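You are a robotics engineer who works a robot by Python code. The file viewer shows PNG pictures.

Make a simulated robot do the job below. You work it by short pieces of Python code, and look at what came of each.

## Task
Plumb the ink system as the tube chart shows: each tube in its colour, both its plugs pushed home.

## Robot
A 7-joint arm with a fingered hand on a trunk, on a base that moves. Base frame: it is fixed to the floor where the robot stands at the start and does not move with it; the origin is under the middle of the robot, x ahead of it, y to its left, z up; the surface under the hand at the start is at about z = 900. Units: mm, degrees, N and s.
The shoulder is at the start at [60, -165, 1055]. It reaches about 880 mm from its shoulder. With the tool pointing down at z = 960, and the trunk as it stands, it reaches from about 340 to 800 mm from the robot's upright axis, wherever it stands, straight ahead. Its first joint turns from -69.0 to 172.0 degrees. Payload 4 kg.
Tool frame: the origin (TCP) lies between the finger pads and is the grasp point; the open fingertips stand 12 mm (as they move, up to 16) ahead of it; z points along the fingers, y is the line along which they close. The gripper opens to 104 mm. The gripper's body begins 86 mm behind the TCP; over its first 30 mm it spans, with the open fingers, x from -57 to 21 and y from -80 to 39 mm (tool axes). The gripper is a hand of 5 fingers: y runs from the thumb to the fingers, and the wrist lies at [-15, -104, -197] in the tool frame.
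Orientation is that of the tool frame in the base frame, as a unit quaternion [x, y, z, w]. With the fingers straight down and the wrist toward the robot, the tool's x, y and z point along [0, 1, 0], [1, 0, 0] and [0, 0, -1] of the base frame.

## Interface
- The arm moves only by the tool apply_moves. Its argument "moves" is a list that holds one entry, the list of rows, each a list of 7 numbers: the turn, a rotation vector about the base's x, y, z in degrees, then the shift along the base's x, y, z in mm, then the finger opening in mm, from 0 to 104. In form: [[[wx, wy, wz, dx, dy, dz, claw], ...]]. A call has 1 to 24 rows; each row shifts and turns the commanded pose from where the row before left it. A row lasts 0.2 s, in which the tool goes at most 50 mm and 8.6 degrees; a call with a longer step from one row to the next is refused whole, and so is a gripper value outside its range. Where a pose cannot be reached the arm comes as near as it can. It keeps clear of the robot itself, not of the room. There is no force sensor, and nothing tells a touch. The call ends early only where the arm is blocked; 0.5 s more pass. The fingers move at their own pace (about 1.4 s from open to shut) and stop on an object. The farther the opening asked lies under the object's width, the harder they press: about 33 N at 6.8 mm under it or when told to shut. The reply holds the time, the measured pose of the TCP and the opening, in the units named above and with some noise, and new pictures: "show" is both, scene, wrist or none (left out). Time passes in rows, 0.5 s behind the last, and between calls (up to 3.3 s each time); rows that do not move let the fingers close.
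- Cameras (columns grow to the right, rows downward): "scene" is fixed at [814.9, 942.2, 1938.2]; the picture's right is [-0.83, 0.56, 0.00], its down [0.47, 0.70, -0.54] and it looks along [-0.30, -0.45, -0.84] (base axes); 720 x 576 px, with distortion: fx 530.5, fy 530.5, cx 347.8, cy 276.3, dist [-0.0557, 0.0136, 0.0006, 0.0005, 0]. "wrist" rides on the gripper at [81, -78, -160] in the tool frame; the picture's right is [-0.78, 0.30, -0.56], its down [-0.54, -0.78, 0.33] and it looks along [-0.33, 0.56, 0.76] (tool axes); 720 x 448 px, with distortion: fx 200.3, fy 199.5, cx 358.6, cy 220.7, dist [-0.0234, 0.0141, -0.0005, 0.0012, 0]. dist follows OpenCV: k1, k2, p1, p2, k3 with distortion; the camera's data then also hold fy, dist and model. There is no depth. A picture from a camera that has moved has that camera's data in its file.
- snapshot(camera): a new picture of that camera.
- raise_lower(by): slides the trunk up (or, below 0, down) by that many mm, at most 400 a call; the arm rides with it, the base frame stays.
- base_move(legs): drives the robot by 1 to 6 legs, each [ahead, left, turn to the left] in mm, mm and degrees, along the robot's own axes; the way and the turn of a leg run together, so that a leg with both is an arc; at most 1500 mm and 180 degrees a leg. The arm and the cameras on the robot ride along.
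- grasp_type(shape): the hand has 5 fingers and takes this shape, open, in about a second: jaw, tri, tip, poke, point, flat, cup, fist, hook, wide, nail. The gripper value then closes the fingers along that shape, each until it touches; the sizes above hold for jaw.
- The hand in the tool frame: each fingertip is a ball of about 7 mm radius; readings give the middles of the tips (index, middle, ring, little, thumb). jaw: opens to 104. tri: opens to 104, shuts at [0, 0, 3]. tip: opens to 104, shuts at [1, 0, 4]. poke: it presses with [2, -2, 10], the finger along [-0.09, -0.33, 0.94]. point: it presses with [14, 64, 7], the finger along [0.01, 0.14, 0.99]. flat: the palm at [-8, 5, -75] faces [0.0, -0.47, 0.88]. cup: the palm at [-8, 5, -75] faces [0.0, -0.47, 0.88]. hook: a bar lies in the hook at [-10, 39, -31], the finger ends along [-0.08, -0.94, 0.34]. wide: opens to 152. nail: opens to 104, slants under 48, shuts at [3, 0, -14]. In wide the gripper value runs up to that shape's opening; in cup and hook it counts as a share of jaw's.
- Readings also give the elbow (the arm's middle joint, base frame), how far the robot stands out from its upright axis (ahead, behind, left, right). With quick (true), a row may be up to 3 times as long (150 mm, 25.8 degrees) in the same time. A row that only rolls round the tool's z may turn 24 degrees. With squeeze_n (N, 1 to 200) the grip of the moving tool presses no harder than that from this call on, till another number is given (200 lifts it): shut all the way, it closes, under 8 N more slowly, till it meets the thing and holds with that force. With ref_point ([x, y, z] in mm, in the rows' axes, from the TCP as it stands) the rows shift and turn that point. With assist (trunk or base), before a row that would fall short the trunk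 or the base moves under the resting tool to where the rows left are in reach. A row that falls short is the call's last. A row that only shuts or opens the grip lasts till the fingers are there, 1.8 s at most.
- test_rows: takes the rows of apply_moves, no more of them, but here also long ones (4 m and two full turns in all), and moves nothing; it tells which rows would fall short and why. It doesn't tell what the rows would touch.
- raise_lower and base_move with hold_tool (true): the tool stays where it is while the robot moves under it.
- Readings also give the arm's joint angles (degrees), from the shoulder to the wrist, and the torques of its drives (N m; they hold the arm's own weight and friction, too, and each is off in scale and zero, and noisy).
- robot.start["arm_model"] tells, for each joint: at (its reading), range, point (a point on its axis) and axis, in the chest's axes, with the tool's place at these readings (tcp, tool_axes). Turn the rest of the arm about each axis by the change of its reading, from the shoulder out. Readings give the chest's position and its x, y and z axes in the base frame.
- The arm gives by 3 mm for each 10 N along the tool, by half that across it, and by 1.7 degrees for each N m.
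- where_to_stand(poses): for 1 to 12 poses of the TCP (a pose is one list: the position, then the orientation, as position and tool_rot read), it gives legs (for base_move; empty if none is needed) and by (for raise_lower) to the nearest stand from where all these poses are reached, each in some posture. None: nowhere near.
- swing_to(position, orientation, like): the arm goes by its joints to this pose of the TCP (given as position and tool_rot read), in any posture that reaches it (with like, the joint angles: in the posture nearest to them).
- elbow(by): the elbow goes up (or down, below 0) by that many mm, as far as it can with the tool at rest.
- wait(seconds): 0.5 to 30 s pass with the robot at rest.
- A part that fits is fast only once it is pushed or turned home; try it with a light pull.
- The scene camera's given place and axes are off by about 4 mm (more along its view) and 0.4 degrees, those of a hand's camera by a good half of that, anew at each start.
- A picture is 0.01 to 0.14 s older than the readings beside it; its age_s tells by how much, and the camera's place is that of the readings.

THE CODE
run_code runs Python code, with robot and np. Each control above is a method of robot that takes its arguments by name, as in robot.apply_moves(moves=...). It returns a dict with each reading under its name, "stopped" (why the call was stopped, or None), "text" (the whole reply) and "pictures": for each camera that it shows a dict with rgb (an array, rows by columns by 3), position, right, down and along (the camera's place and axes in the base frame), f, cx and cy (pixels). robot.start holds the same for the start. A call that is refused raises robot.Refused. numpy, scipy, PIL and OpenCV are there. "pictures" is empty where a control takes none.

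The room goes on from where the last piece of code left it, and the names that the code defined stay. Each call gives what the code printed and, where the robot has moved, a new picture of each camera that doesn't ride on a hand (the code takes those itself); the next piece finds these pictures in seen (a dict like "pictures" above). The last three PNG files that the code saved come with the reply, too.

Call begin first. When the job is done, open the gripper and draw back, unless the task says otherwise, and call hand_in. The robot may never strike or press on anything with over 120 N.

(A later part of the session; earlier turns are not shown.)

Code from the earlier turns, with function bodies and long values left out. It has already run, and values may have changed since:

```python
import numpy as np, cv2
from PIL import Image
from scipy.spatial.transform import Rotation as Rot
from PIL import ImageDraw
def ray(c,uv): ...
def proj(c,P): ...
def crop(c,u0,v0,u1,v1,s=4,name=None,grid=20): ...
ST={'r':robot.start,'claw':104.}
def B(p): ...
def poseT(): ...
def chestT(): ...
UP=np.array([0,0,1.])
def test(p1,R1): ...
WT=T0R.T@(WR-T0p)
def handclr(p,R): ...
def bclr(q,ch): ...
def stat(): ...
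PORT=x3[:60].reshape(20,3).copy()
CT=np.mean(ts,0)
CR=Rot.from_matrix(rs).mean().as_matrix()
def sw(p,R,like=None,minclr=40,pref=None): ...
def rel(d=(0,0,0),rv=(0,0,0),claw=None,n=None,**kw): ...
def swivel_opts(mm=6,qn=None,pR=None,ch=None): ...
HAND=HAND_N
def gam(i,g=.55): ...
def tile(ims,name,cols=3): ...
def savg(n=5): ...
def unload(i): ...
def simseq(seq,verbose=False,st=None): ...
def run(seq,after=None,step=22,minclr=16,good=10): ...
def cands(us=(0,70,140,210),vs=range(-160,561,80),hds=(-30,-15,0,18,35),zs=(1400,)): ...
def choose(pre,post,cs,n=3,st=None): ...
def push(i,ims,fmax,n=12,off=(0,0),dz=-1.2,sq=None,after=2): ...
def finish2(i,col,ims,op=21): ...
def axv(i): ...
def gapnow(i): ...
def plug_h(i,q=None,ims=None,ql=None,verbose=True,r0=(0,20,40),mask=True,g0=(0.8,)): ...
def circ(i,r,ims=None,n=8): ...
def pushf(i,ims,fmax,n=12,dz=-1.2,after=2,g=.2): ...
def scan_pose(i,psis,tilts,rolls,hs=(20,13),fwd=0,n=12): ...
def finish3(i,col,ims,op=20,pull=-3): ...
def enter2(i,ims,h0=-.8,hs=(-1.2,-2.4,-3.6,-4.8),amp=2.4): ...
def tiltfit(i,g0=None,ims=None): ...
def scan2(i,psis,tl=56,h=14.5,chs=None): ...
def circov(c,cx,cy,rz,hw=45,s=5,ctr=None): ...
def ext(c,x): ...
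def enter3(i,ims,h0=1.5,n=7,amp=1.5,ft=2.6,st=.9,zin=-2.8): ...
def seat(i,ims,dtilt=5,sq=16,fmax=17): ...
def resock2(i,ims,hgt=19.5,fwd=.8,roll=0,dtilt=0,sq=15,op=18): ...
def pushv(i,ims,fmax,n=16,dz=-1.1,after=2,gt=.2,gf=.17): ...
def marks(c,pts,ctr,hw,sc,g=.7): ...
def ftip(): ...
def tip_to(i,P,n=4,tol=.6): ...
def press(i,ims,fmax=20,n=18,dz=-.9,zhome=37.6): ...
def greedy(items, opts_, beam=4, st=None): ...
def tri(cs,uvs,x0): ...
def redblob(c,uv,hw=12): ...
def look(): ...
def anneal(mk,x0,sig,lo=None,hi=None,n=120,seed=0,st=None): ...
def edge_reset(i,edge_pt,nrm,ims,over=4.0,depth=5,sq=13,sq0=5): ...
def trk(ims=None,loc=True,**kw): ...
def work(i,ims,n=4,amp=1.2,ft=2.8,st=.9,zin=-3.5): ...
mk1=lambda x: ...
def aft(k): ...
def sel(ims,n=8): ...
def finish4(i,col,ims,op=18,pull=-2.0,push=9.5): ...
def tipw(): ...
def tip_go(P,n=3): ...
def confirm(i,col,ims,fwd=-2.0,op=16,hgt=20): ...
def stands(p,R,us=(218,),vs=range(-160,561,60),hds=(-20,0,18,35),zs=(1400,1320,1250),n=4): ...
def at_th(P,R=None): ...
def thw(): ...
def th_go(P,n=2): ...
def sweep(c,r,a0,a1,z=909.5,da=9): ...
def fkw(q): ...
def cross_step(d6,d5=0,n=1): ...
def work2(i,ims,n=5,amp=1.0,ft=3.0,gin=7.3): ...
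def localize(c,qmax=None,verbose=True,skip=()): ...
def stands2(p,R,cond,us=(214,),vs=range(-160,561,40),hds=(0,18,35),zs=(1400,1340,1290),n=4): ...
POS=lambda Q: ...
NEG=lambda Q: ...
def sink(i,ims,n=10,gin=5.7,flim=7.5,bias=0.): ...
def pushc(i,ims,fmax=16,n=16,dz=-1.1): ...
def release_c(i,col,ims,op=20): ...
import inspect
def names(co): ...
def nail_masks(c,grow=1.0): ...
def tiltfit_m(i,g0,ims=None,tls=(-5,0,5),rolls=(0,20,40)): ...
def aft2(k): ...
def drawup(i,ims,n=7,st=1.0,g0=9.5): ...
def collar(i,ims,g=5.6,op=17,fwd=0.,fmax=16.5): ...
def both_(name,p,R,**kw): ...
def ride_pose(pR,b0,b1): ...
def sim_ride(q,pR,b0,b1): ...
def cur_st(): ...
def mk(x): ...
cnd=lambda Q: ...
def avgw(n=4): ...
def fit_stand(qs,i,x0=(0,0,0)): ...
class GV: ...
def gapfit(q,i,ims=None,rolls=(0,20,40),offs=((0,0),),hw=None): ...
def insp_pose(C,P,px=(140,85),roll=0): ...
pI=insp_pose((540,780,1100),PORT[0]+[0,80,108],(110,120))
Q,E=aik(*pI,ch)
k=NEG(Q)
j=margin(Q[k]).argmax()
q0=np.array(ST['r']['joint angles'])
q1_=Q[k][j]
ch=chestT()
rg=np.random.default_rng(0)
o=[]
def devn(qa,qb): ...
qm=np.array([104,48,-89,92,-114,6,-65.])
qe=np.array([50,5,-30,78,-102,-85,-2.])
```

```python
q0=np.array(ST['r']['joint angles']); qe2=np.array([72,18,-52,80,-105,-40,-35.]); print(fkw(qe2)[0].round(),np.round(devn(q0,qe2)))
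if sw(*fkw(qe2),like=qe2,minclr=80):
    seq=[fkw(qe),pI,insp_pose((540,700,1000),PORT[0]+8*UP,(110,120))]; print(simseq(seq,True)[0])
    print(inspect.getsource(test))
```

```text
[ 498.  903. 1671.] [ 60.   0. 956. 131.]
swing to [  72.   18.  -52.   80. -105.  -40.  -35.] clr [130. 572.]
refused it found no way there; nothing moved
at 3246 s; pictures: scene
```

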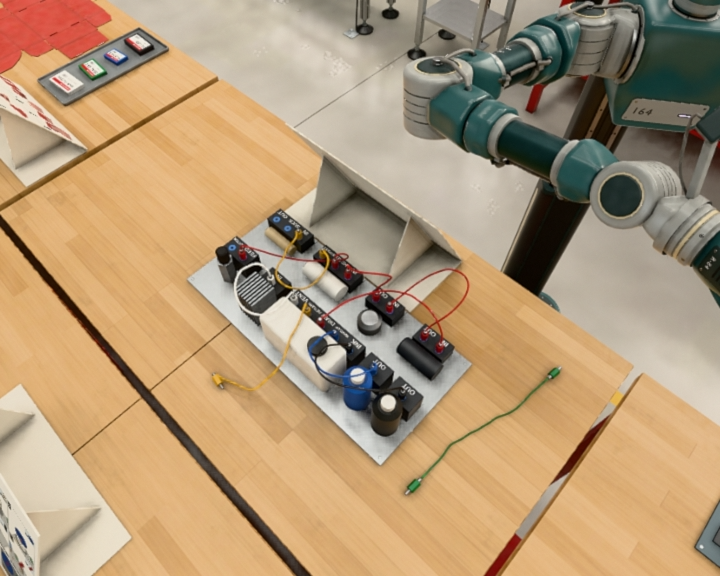

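```python
cross_step(-24,n=4); stat()
seq=[fkw(qe2),fkw(qe),pI,insp_pose((540,700,1000),PORT[0]+8*UP,(110,120))]; print(simseq(seq,True)[0])
```

```text
[  95.   45.  -85.   87. -111.  -14.  -72.] -> [  93.   45.  -84.   87. -112.  -14.  -71.] 22.6 None
t 3247.6 tcp [ 531.    929.52 1563.6 ] q [  93.   45.  -84.   87. -112.  -14.  -71.] elb [ 451.  418. 1428.] open 22.6 clr [195. 561.] chest [ -22.  558. 1409.]
   [ 503.  905. 1657.] q[ 83.  24. -71.  79. -90. -52. -36.] clr 167 fing 562 marg 47 j6 20 err 0.0 score 23.4
   [ 600.  732. 1450.] q[  60.   17.  -50.   77.  -83. -100.   -2.] clr 86 fing 432 marg 15 j6 58 err 0.0 score 19.3
   [ 600.  680. 1234.] q[  42.   16.  -49.   70.  -78. -109.   -1.] clr 50 fing 245 marg 6 j6 101 err 0.0 score 8.4
   [ 600.  600. 1134.] q[  31.   22.  -47.   68.  -76. -109.   13.] clr 25 fing 137 marg 6 j6 109 err 0.0 score 7.7
7.962376392061752
at 3248 s; pictures: scene
```

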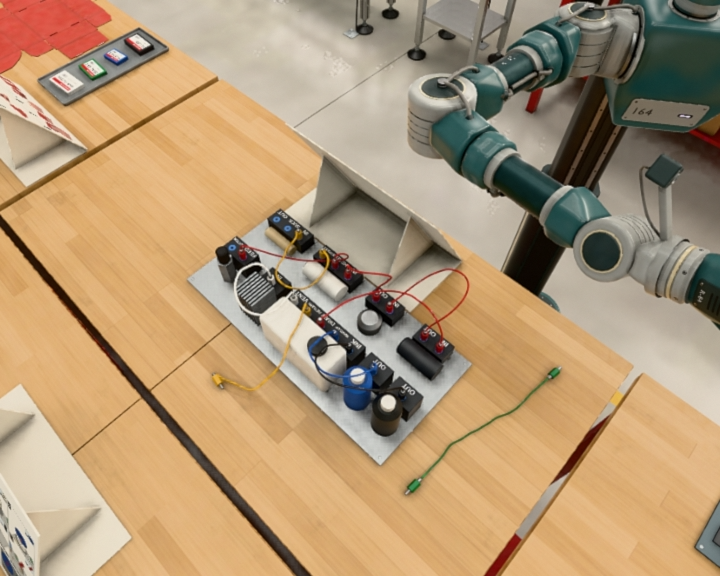

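```python
def trows(seq):
    p0,R0_=poseT(); rws=[]
    for p1,R1 in seq:
        rws.append([float(v) for v in np.r_[B(Rot.from_matrix(R1@R0_.T).as_rotvec(degrees=True)),B(np.array(p1)-p0)]]+[float(ST['claw'])]); p0,R0_=np.array(p1),R1
    r=robot.test_rows(moves=[rws]); print(r['text'][:900])
trows(seq)
```

```text
every row is in reach
fingertips at the last pose, as now bent (base frame): [[475.0, 722.0, 1142.0], [439.0, 741.0, 1135.0], [426.0, 748.0, 1146.0], [417.0, 754.0, 1154.0], [444.0, 705.0, 1128.0]]
at 3248 s; pictures: scene
```

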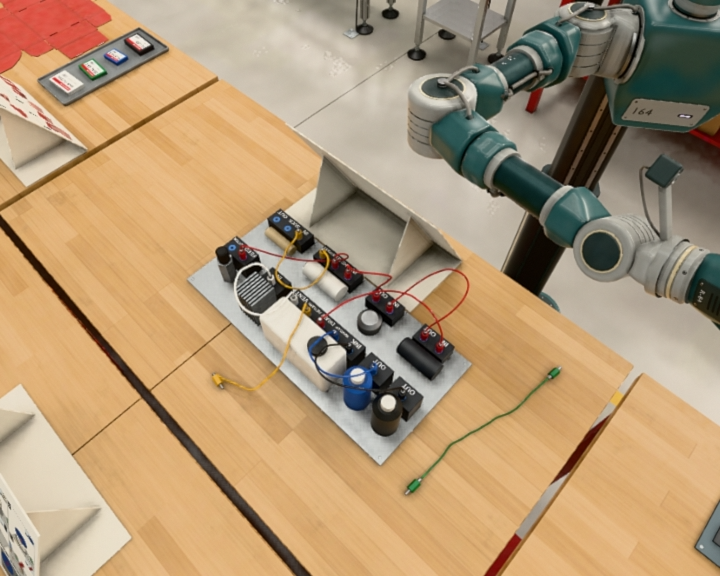

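```python
ok=run(seq[:3],step=28,good=17,minclr=45)
print(simseq(seq[3:],True)[0]); print([(round(dz),qq.round().tolist()) for dz,qq in swivel_opts()])
```

```text
elbow -36 [ 51.   7. -33.  79. -99. -87.  -3.]
t 3259.5 tcp [ 602.52  668.39 1239.7 ] q [ 34.   6. -29.  72. -96. -96.  -4.] elb [ 300.  553. 1130.] open 22.6 clr [ 83. 246.] chest [ -24.  558. 1401.]

t 3259.5 tcp [ 602.52  668.39 1239.7 ] q [ 34.   6. -29.  72. -96. -96.  -4.] elb [ 300.  553. 1130.] open 22.6 clr [ 83. 246.] chest [ -24.  558. 1401.]
   [ 600.  600. 1134.] q[ 24.  13. -27.  69. -94. -96.  11.] clr 54 fing 137 marg 19 j6 96 err 0.0 score 23.0
23.48601622706579
[(-12, [31.0, -3.0, -14.0, 71.0, -110.0, -86.0, -1.0]), (-10, [32.0, 0.0, -19.0, 71.0, -105.0, -89.0, -2.0]), (-6, [33.0, 3.0, -24.0, 71.0, -101.0, -93.0, -3.0]), (7, [36.0, 9.0, -34.0, 71.0, -91.0, -100.0, -4.0]), (16, [38.0, 12.0, -40.0, 71.0, -86.0, -103.0, -4.0]), (26, [41.0, 15.0, -45.0, 71.0, -81.0, -107.0, -3.0])]
at 3260 s; pictures: scene
```

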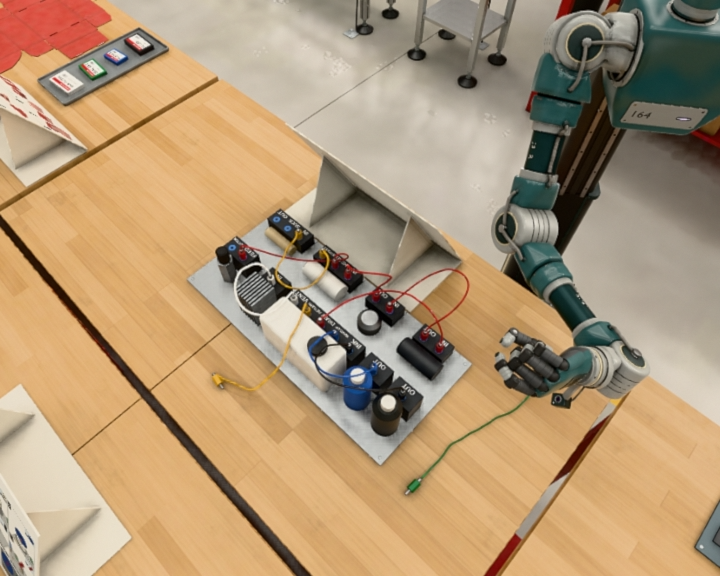

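```python
ok=run(seq[3:],step=22,good=17,minclr=40); rel(); qA=avgw(6); INS={'A':qA}
Image.fromarray(qA['rgb']).resize((1440,896),Image.BICUBIC).save('c.png')
def sheet(q,ids,name,cols=4):
    ims=[]
    for i in ids:
        uv=proj(q,PORT[i]+10*UP); L=np.linalg.norm(proj(q,PORT[i]+20*UP)-proj(q,PORT[i]))
        if not(10<uv[0]<710 and 10<uv[1]<438): continue
        a=proj(q,PORT[i]+20*UP)-proj(q,PORT[i]); 
        # resample to an upright virtual view
        d=PORT[i]+10*UP-q['position']; dist=np.linalg.norm(d); d/=dist; rt=np.cross(d,UP); rt/=np.linalg.norm(rt); up=np.cross(rt,d)
        g=(np.arange(400)-200)/10.; P=PORT[i]+10*UP+g[None,:,None]*rt-g[:,None,None]*up; m=proj(q,P).astype(np.float32)
        im=gam(Image.fromarray(cv2.remap(q['rgb'],m[...,0],m[...,1],cv2.INTER_CUBIC)),.6); ImageDraw.Draw(im).text((5,5),'%d d%d el%d %.1fpx/mm'%(i,dist,np.degrees(np.arcsin(-d[2])),L/20),fill=(255,255,0)); ims.append(im)
    if name: tile(ims,name,cols)
    return ims
_=sheet(qA,[0,1,2,3,4,10,11,12],'a.png')
```

```text
t 3261.7 tcp [ 601.96  586.02 1138.2 ] q [ 23.  13. -27.  70. -94. -96.  10.] elb [ 276.  490. 1103.] open 22.6 clr [ 51. 137.] chest [ -25.  558. 1402.]
at 3262 s; pictures: scene, c.png, a.png
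```

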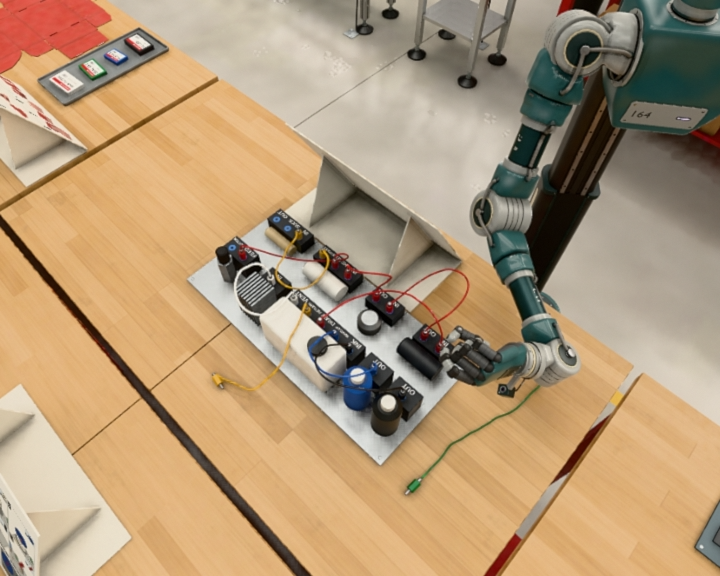

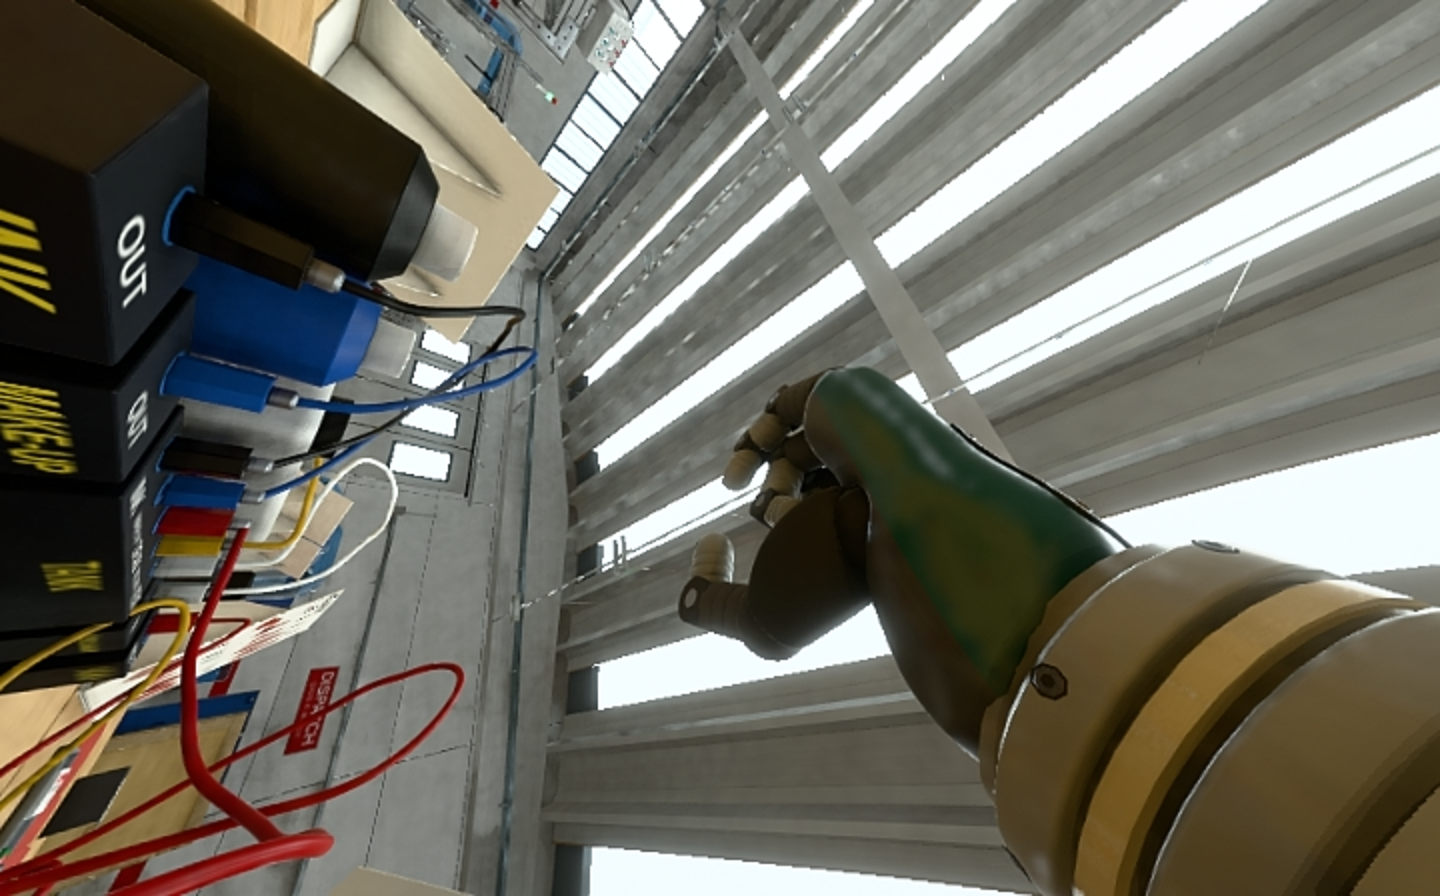

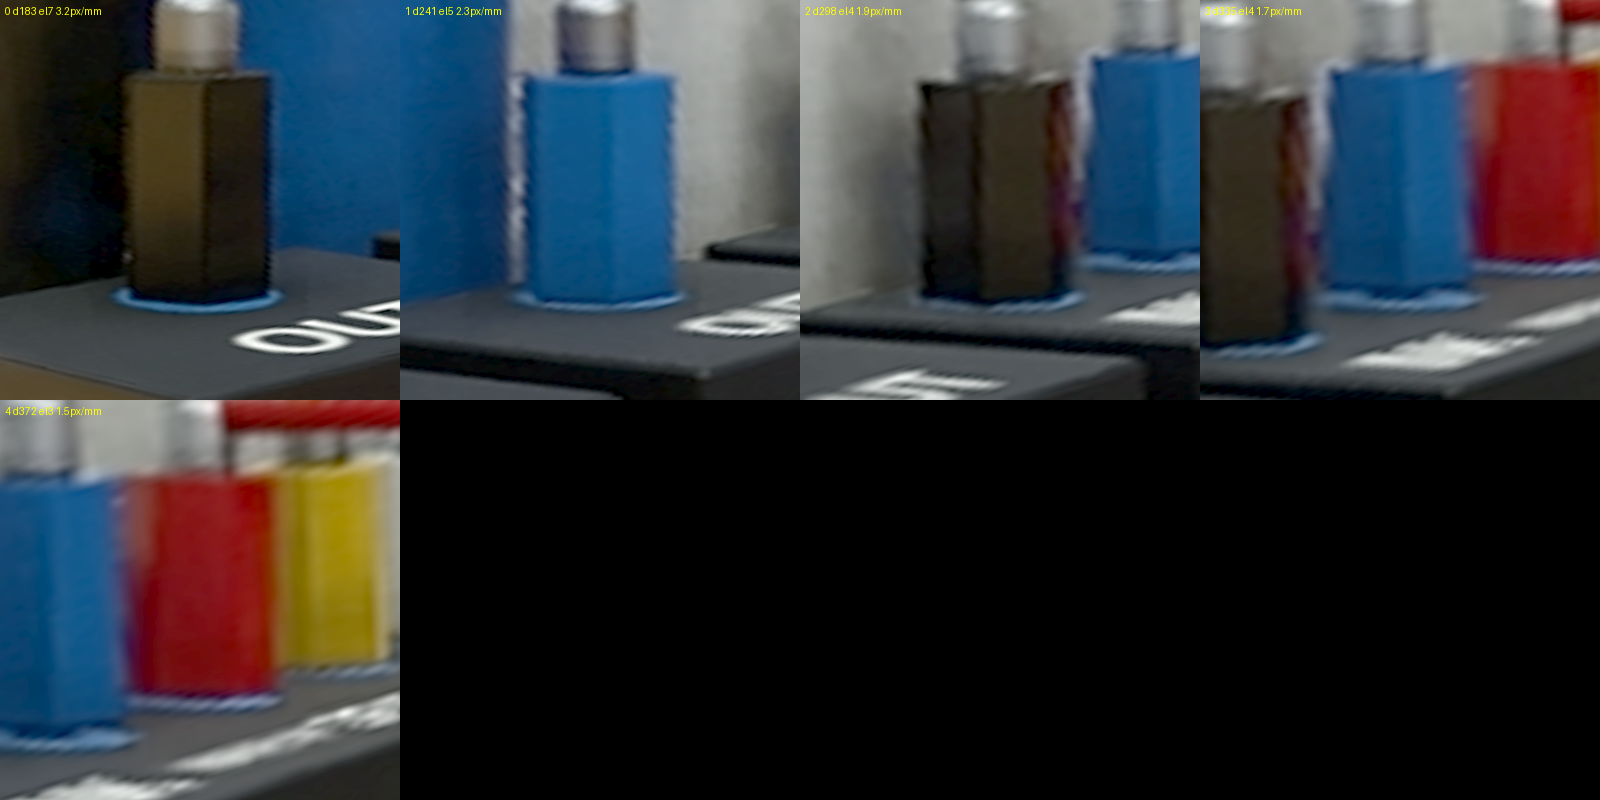

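```python
s=savg(5); crop(s,270,240,500,440,7,name='b.png',grid=10)
def epi(q,uv,s,im,box,sc,col):
    r=ray(q,np.array(uv,float)); d=ImageDraw.Draw(im)
    for t in range(100,520,20):
        P=q['position']+r/np.linalg.norm(r)*t; a=(proj(s,P)-box+.5)*sc; d.ellipse([a[0]-2,a[1]-2,a[0]+2,a[1]+2],fill=col)
        if t%60==40: d.text((a[0]+3,a[1]),'%d,%d,%d'%tuple(P),fill=col)
im=crop(s,270,240,500,440,7,grid=10)
for uv,col in (((262,157),(0,0,0)),((267,176),(0,0,255)),((230,335),(255,0,255)),((165,422),(0,160,0))): epi(qA,uv,s,im,np.array([270,240]),7,col)
im.save('b.png')
for i in range(7): x,e,dd,el=gapfit(qA,i); print(i,x.round(1),round(e))
```

```text
0 [ 0.4  0.3  0.3 21.2] 14
1 [ 0.2  0.3  0.  17.7] 16
2 [ 0.6 -1.   1.3 40.5] 20
3 [0.6 0.1 0.9 4.6] 22
4 [ 0.1  0.1  0.5 12.8] 13
5 [ 1.4 -2.1  2.7 16.3] 29
6 [-0.8 -0.4  1.5 45.1] 29
at 3262 s; pictures: b.png
```

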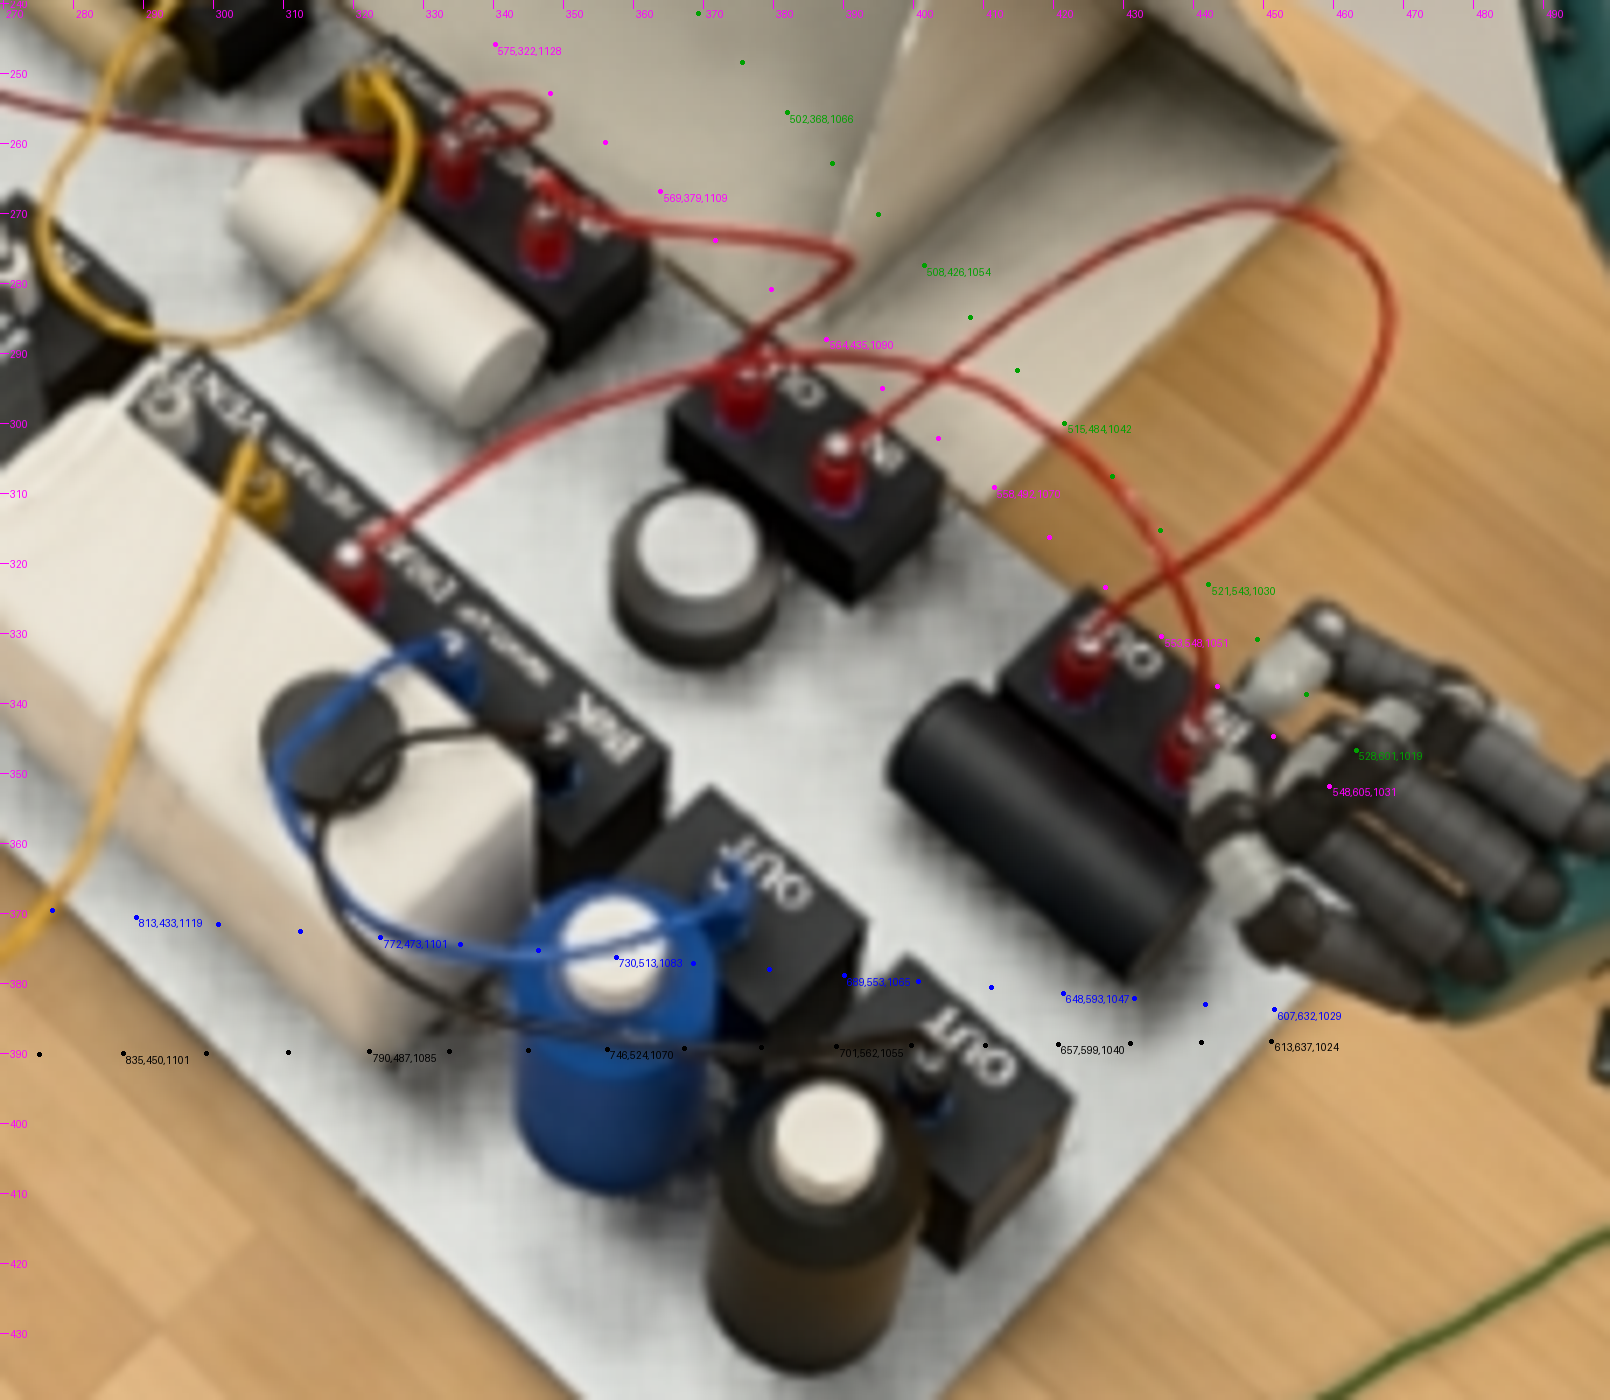

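```python
pB=insp_pose((575,620,990),PORT[3]+8*UP,(75,170)); print(pB[0],pB[1][:,2],pB[0]+pB[1]@WT,handclr(*pB)[0].round()); seq=[pB]
if simseq(seq,True)[0]>10:
    run(seq,step=18,good=17,minclr=25); rel(); qB=avgw(6); INS['B']=qB
    Image.fromarray(qB['rgb']).resize((1440,896),Image.BICUBIC).save('c.png'); _=sheet(qB,[0,1,2,3,4,5,6,7],'a.png')
```

```text
[ 583.3   501.37 1137.98] [-0.08 -0.96  0.28] [ 503.95  685.45 1038.83] [146. 151. 143. 135. 122. 151. 154. 163. 176. 177. 166. 142. 138. 132. 125. 114. 123. 117. 100.  97.  88.  42.  33.  72.]
   [ 585.  515. 1132.] q[  22.   17.  -22.   65.  -98. -107.   17.] clr 33 fing 114 marg 8 j6 100 err 0.0 score 10.1
elbow -13 [  21.    8.  -19.   71. -102.  -91.   11.]
t 3265.4 tcp [ 582.07  499.98 1137.2 ] q [  20.   13.  -14.   66. -106. -103.   18.] elb [ 265.  477. 1095.] open 22.6 clr [ 38. 113.] chest [ -25.  557. 1400.]

t 3265.4 tcp [ 582.07  499.98 1137.2 ] q [  20.   13.  -14.   66. -106. -103.   18.] elb [ 265.  477. 1095.] open 22.6 clr [ 38. 113.] chest [ -25.  557. 1400.]
at 3266 s; pictures: scene, c.png, a.png
```

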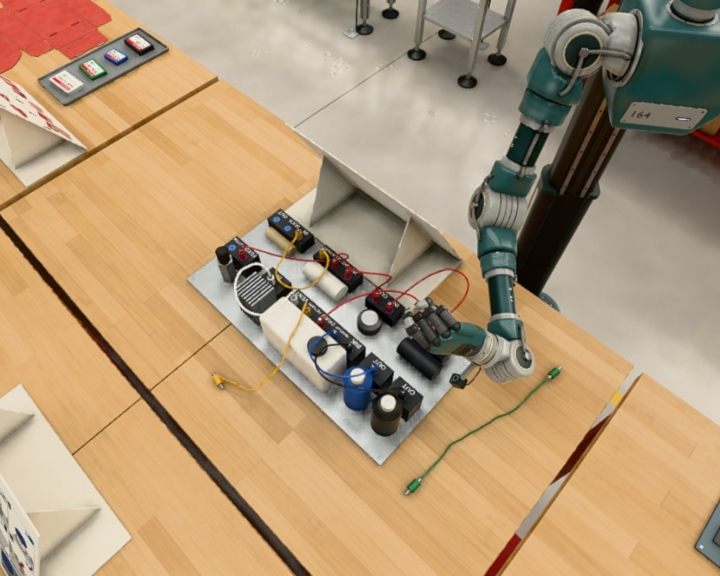

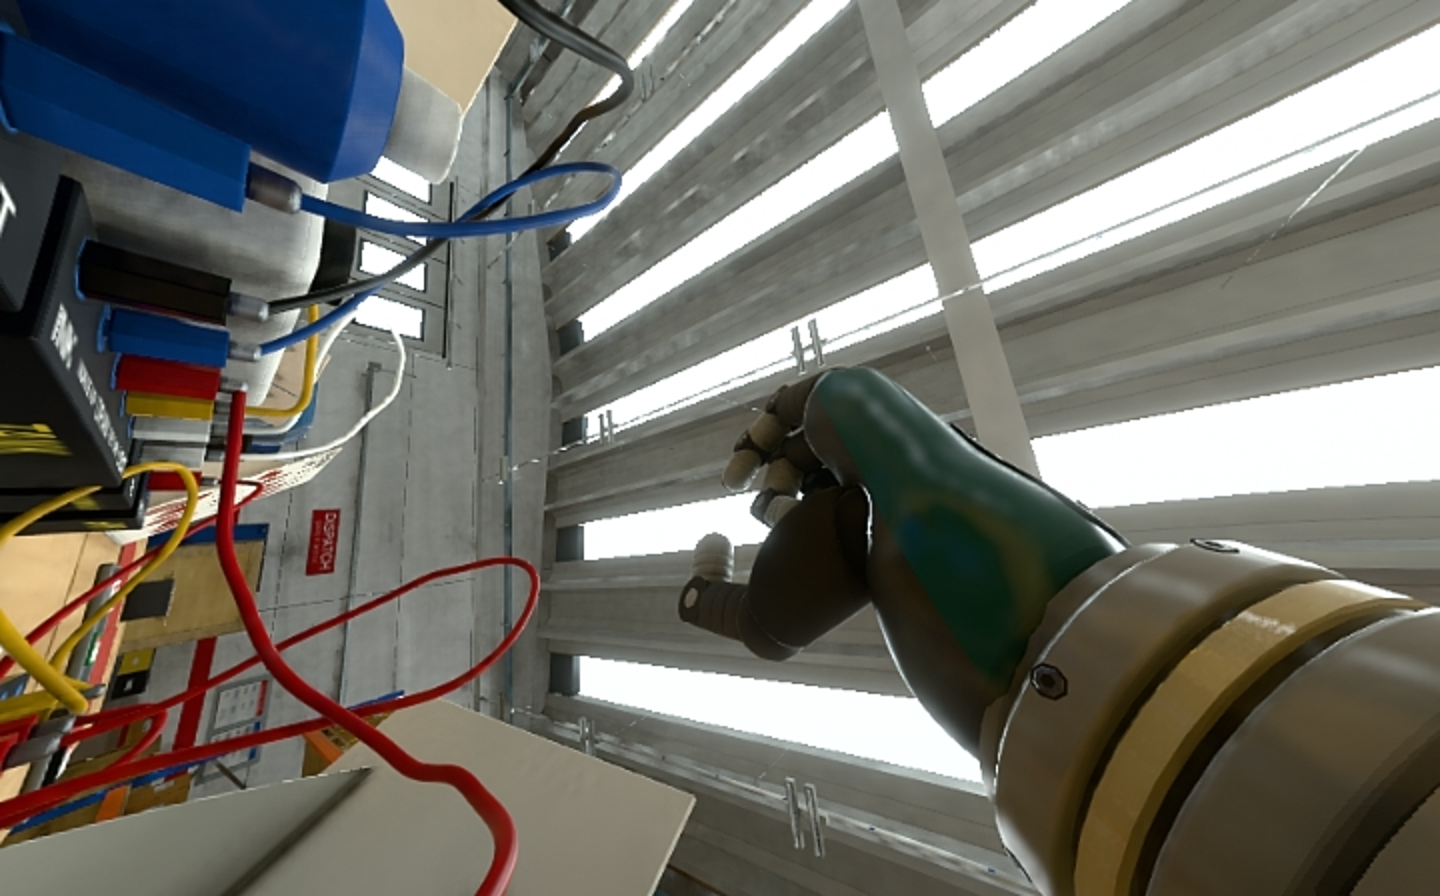

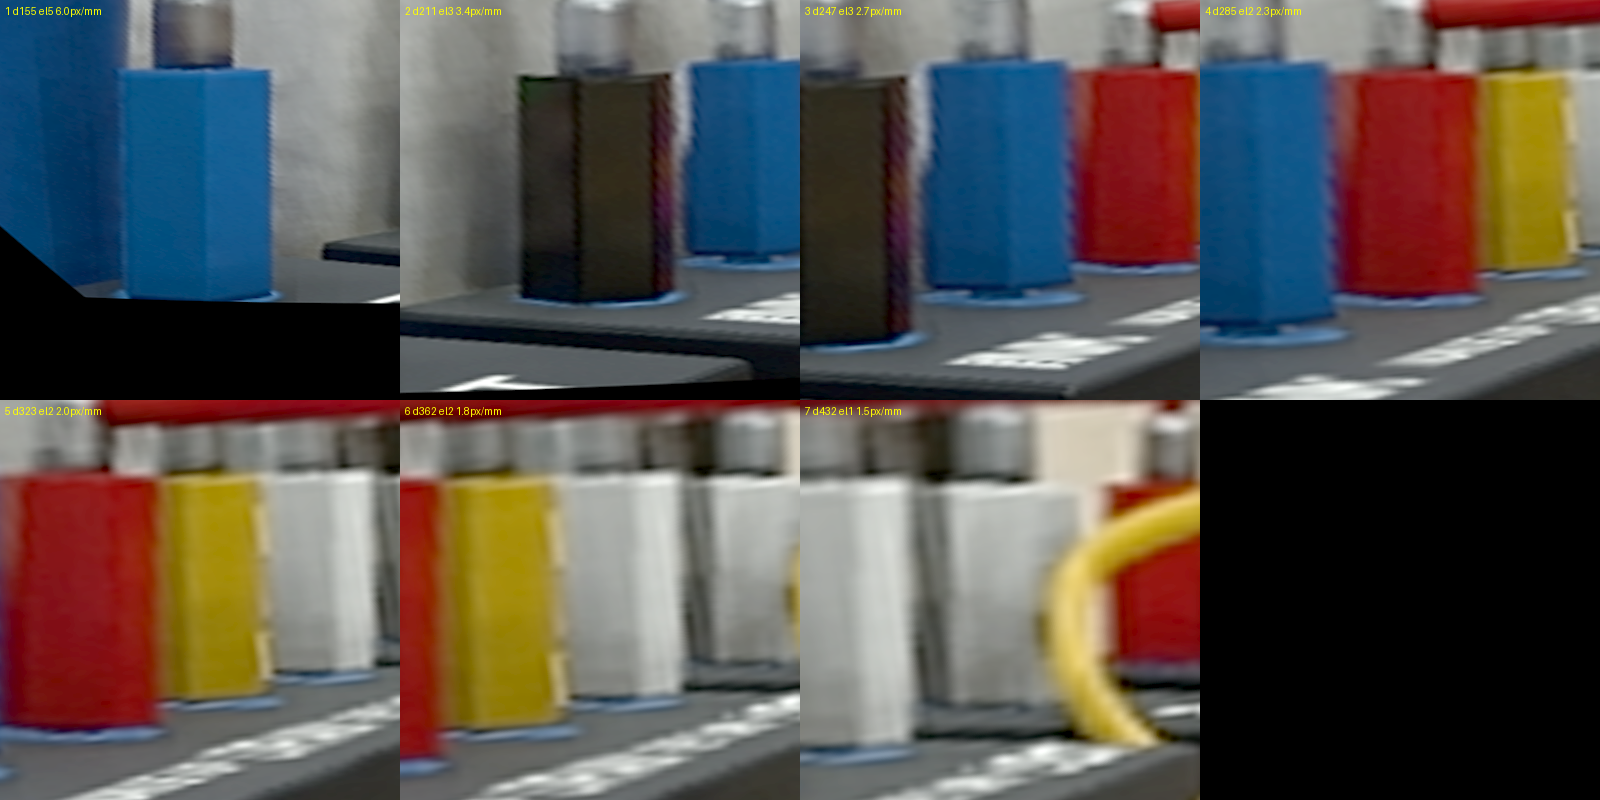

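```python
def aim(C,P,px,R):
    r=CR@np.array([(px[0]-358.6)/200.3,(px[1]-220.7)/199.5,1.]); r=R@r/np.linalg.norm(r); d=np.array(P,float)-C; d/=np.linalg.norm(d); ax=np.cross(r,d); R2=Rot.from_rotvec(ax/np.linalg.norm(ax)*np.arccos(r@d)).as_matrix()@R
    return np.array(C,float)-R2@CT,R2
pC=aim((595,640,1000),PORT[12]+8*UP,(70,370),poseT()[1]); print(pC[0],pC[1][:,2],pC[0]+pC[1]@WT,handclr(*pC)[0].round()); print((HAND[:17,:3]@pC[1].T+pC[0]).round()); seq=[pC]; print(simseq(seq,True)[0])
```

```text
[ 582.23  494.29 1121.02] [-0.21 -0.98  0.08] [ 529.44  702.61 1059.14] [135. 140. 131. 128. 117. 143. 145. 157. 170. 170. 161. 137. 125. 125. 121. 115. 116. 118. 113. 113. 109.  62.  59.  93.]
[[ 597.  505. 1125.]
 [ 575.  510. 1110.]
 [ 614.  509. 1136.]
 [ 631.  527. 1142.]
 [ 625.  550. 1132.]
 [ 610.  526. 1147.]
 [ 592.  526. 1132.]
 [ 599.  537. 1156.]
 [ 589.  548. 1166.]
 [ 574.  550. 1152.]
 [ 593.  571. 1163.]
 [ 609.  563. 1148.]
 [ 559.  520. 1097.]
 [ 563.  546. 1097.]
 [ 567.  557. 1097.]
 [ 567.  583. 1095.]
 [ 593.  585. 1126.]]
   [ 586.  508. 1118.] q[  25.    9.   -8.   60. -101. -107.   24.] clr 54 fing 114 marg 8 j6 105 err 0.0 score 9.9
10.124806015007152
at 3266 s; pictures: none, as the robot has not moved
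```

```python
run(seq,step=16,good=8,minclr=25); rel(); qC=avgw(6); INS['C']=qC
Image.fromarray(qC['rgb']).resize((1440,896),Image.BICUBIC).save('c.png'); _=sheet(qC,[11,12,13,14,15,16,17],'a.png')
```

```text
t 3266.6 tcp [ 584.85  493.03 1120.3 ] q [  25.    9.   -9.   62. -102. -108.   23.] elb [ 275.  509. 1102.] open 22.6 clr [ 59. 115.] chest [ -24.  558. 1400.]
at 3267 s; pictures: scene, c.png, a.png
```

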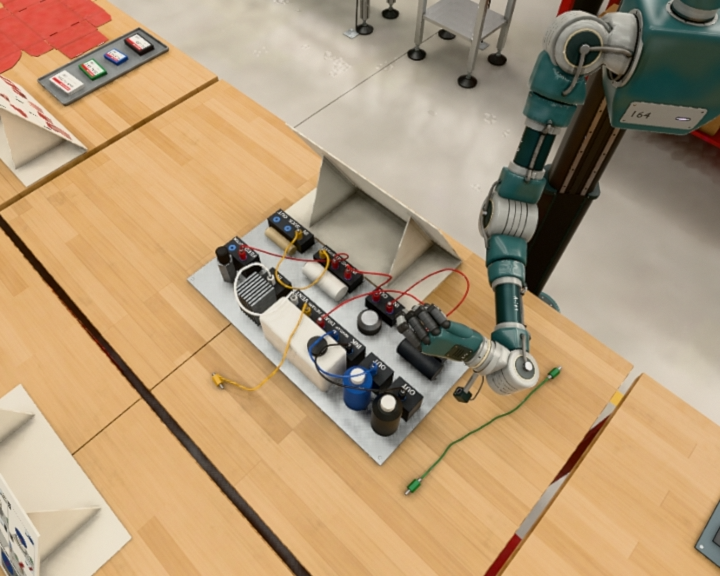

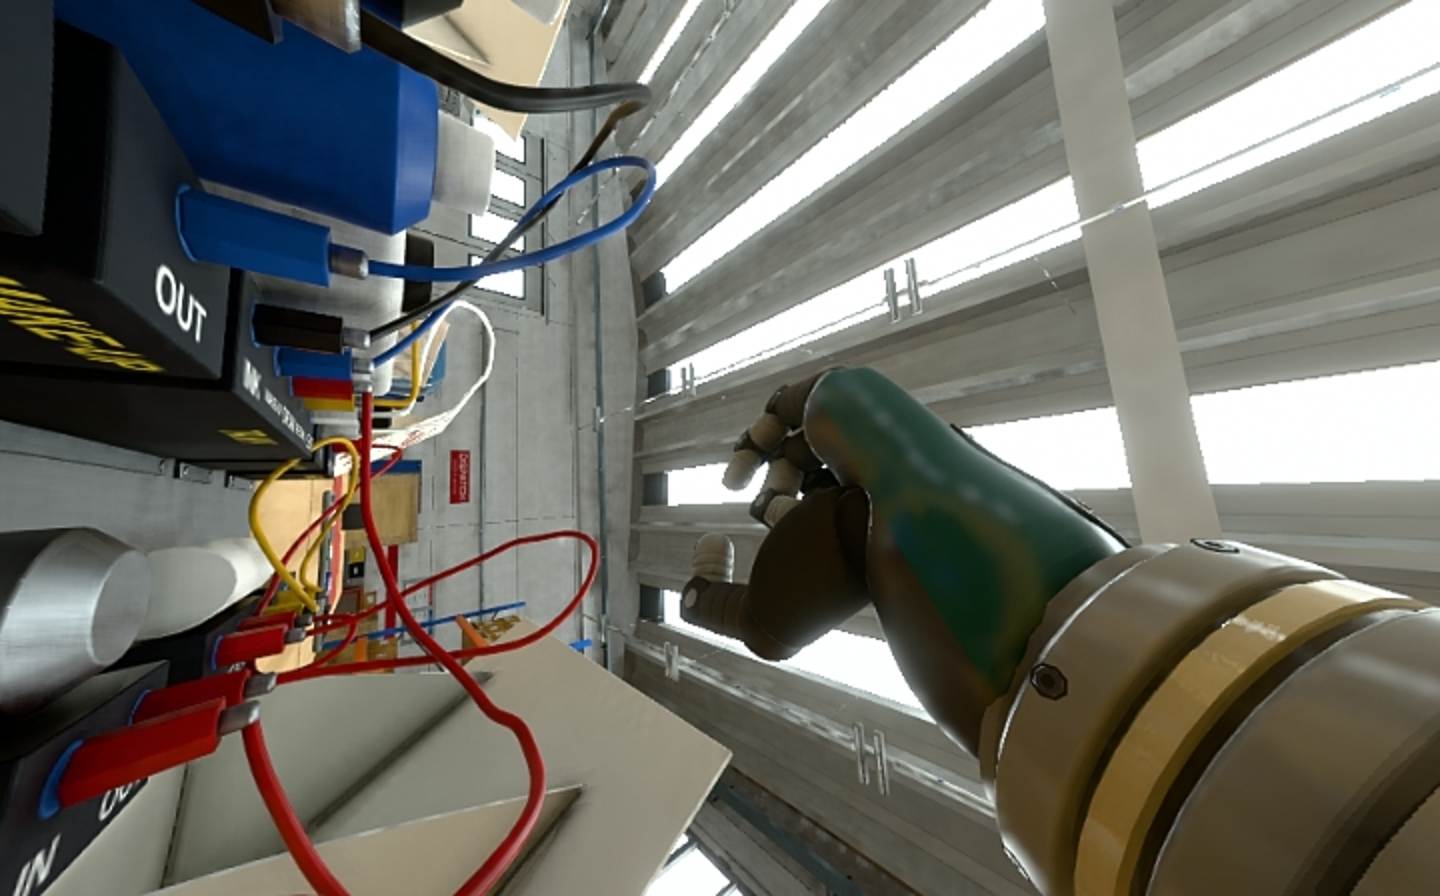

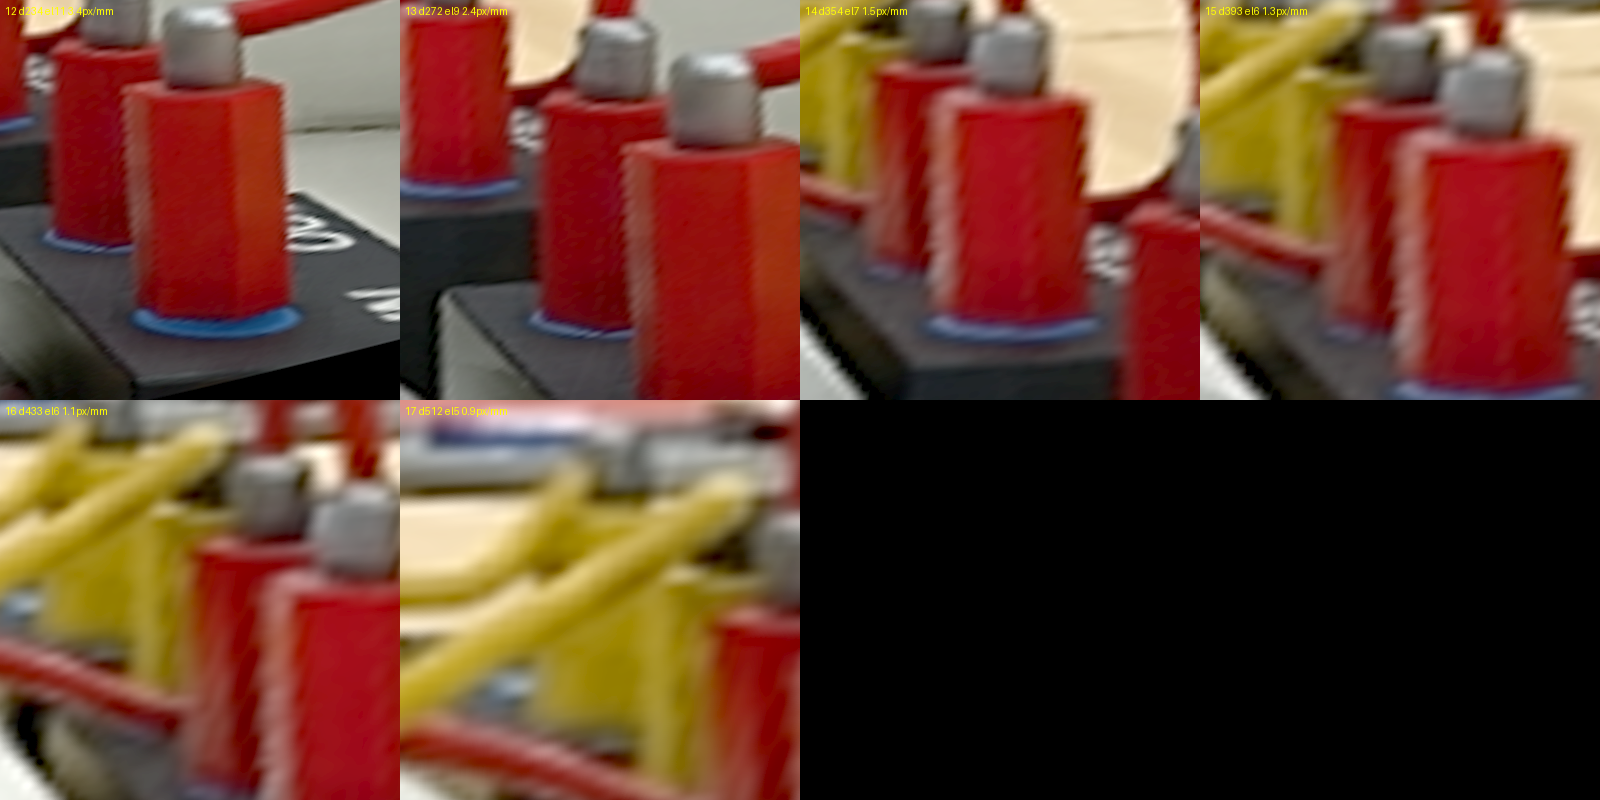

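```python
for i in (12,13,14,15): x,e,dd,el=gapfit(qC,i); print(i,x.round(1),round(e))
for i in (2,3,4,5,6): x,e,dd,el=gapfit(qB,i); print(i,x.round(1),round(e))
pD=aim((585,690,1000),PORT[11]+8*UP,(90,370),poseT()[1]); print(pD[0],pD[0]+pD[1]@WT,(HAND[:17,:3]@pD[1].T+pD[0]).min(0).round()); seq=[pD]
if simseq(seq,True)[0]>7:
    run(seq,step=16,good=6,minclr=25); rel(); qD=avgw(6); INS['D']=qD; _=sheet(qD,[10,11,12,13,14],'a.png',3)
    for i in (10,11,12,13,14):
        try: x,e,dd,el=gapfit(qD,i); print(i,x.round(1),round(e))
        except Exception as ex: print(i,ex)
```

```text
12 [-0.9 -0.7  0.2 32.4] 18
13 [-0.9  0.  -0.2 14. ] 34
14 [-1.2 -0.  -1.3 35.6] 31
15 [ 0.7  0.7 -0.4 44.7] 50
2 [ 0.5 -0.3  0.7 29.8] 18
3 [0.3 0.2 1.6 4. ] 23
4 [-0.5  0.2  0.5  4.8] 14
5 [ 1.1 -1.3  1.9 26.6] 26
6 [-0.5 -0.7  1.2  8.5] 22
[ 569.01  534.87 1108.25] [ 518.03  747.74 1062.43] [ 546.  545. 1085.]
   [ 573.  549. 1107.] q[  29.    5.   -9.   56. -101. -111.   27.] clr 78 fing 112 marg 4 j6 111 err 0.0 score 5.6
at 3267 s; pictures: none, as the robot has not moved
```

```python
pD=aim((560,690,995),PORT[11]+8*UP,(80,300),poseT()[1]); print(pD[0],pD[0]+pD[1]@WT,(HAND[:17,:3]@pD[1].T+pD[0]).min(0).round()); seq=[pD]
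print(simseq(seq,True)[0])
if run(seq,step=16,good=15,minclr=25):
    rel(); qD=avgw(6); INS['D']=qD; _=sheet(qD,[10,11,12,13,14],'a.png',3)
```

```text
[ 539.93  541.29 1111.28] [ 498.71  754.26 1056.89] [ 518.  551. 1088.]
   [ 544.  555. 1109.] q[  26.   -0.   -3.   59. -110. -111.   23.] clr 72 fing 114 marg 4 j6 111 err 0.0 score 5.9
6.0328904348411765
elbow -3 [  25.    9.   -9.   62. -102. -108.   23.]
t 3269.7 tcp [ 539.19  542.69 1111.4 ] q [  26.    3.  -10.   60. -104. -115.   21.] elb [ 263.  543. 1102.] open 22.6 clr [ 73. 116.] chest [ -24.  558. 1400.]

t 3269.7 tcp [ 539.19  542.69 1111.4 ] q [  26.    3.  -10.   60. -104. -115.   21.] elb [ 263.  543. 1102.] open 22.6 clr [ 73. 116.] chest [ -24.  558. 1400.]
at 3270 s; pictures: scene, a.png
```

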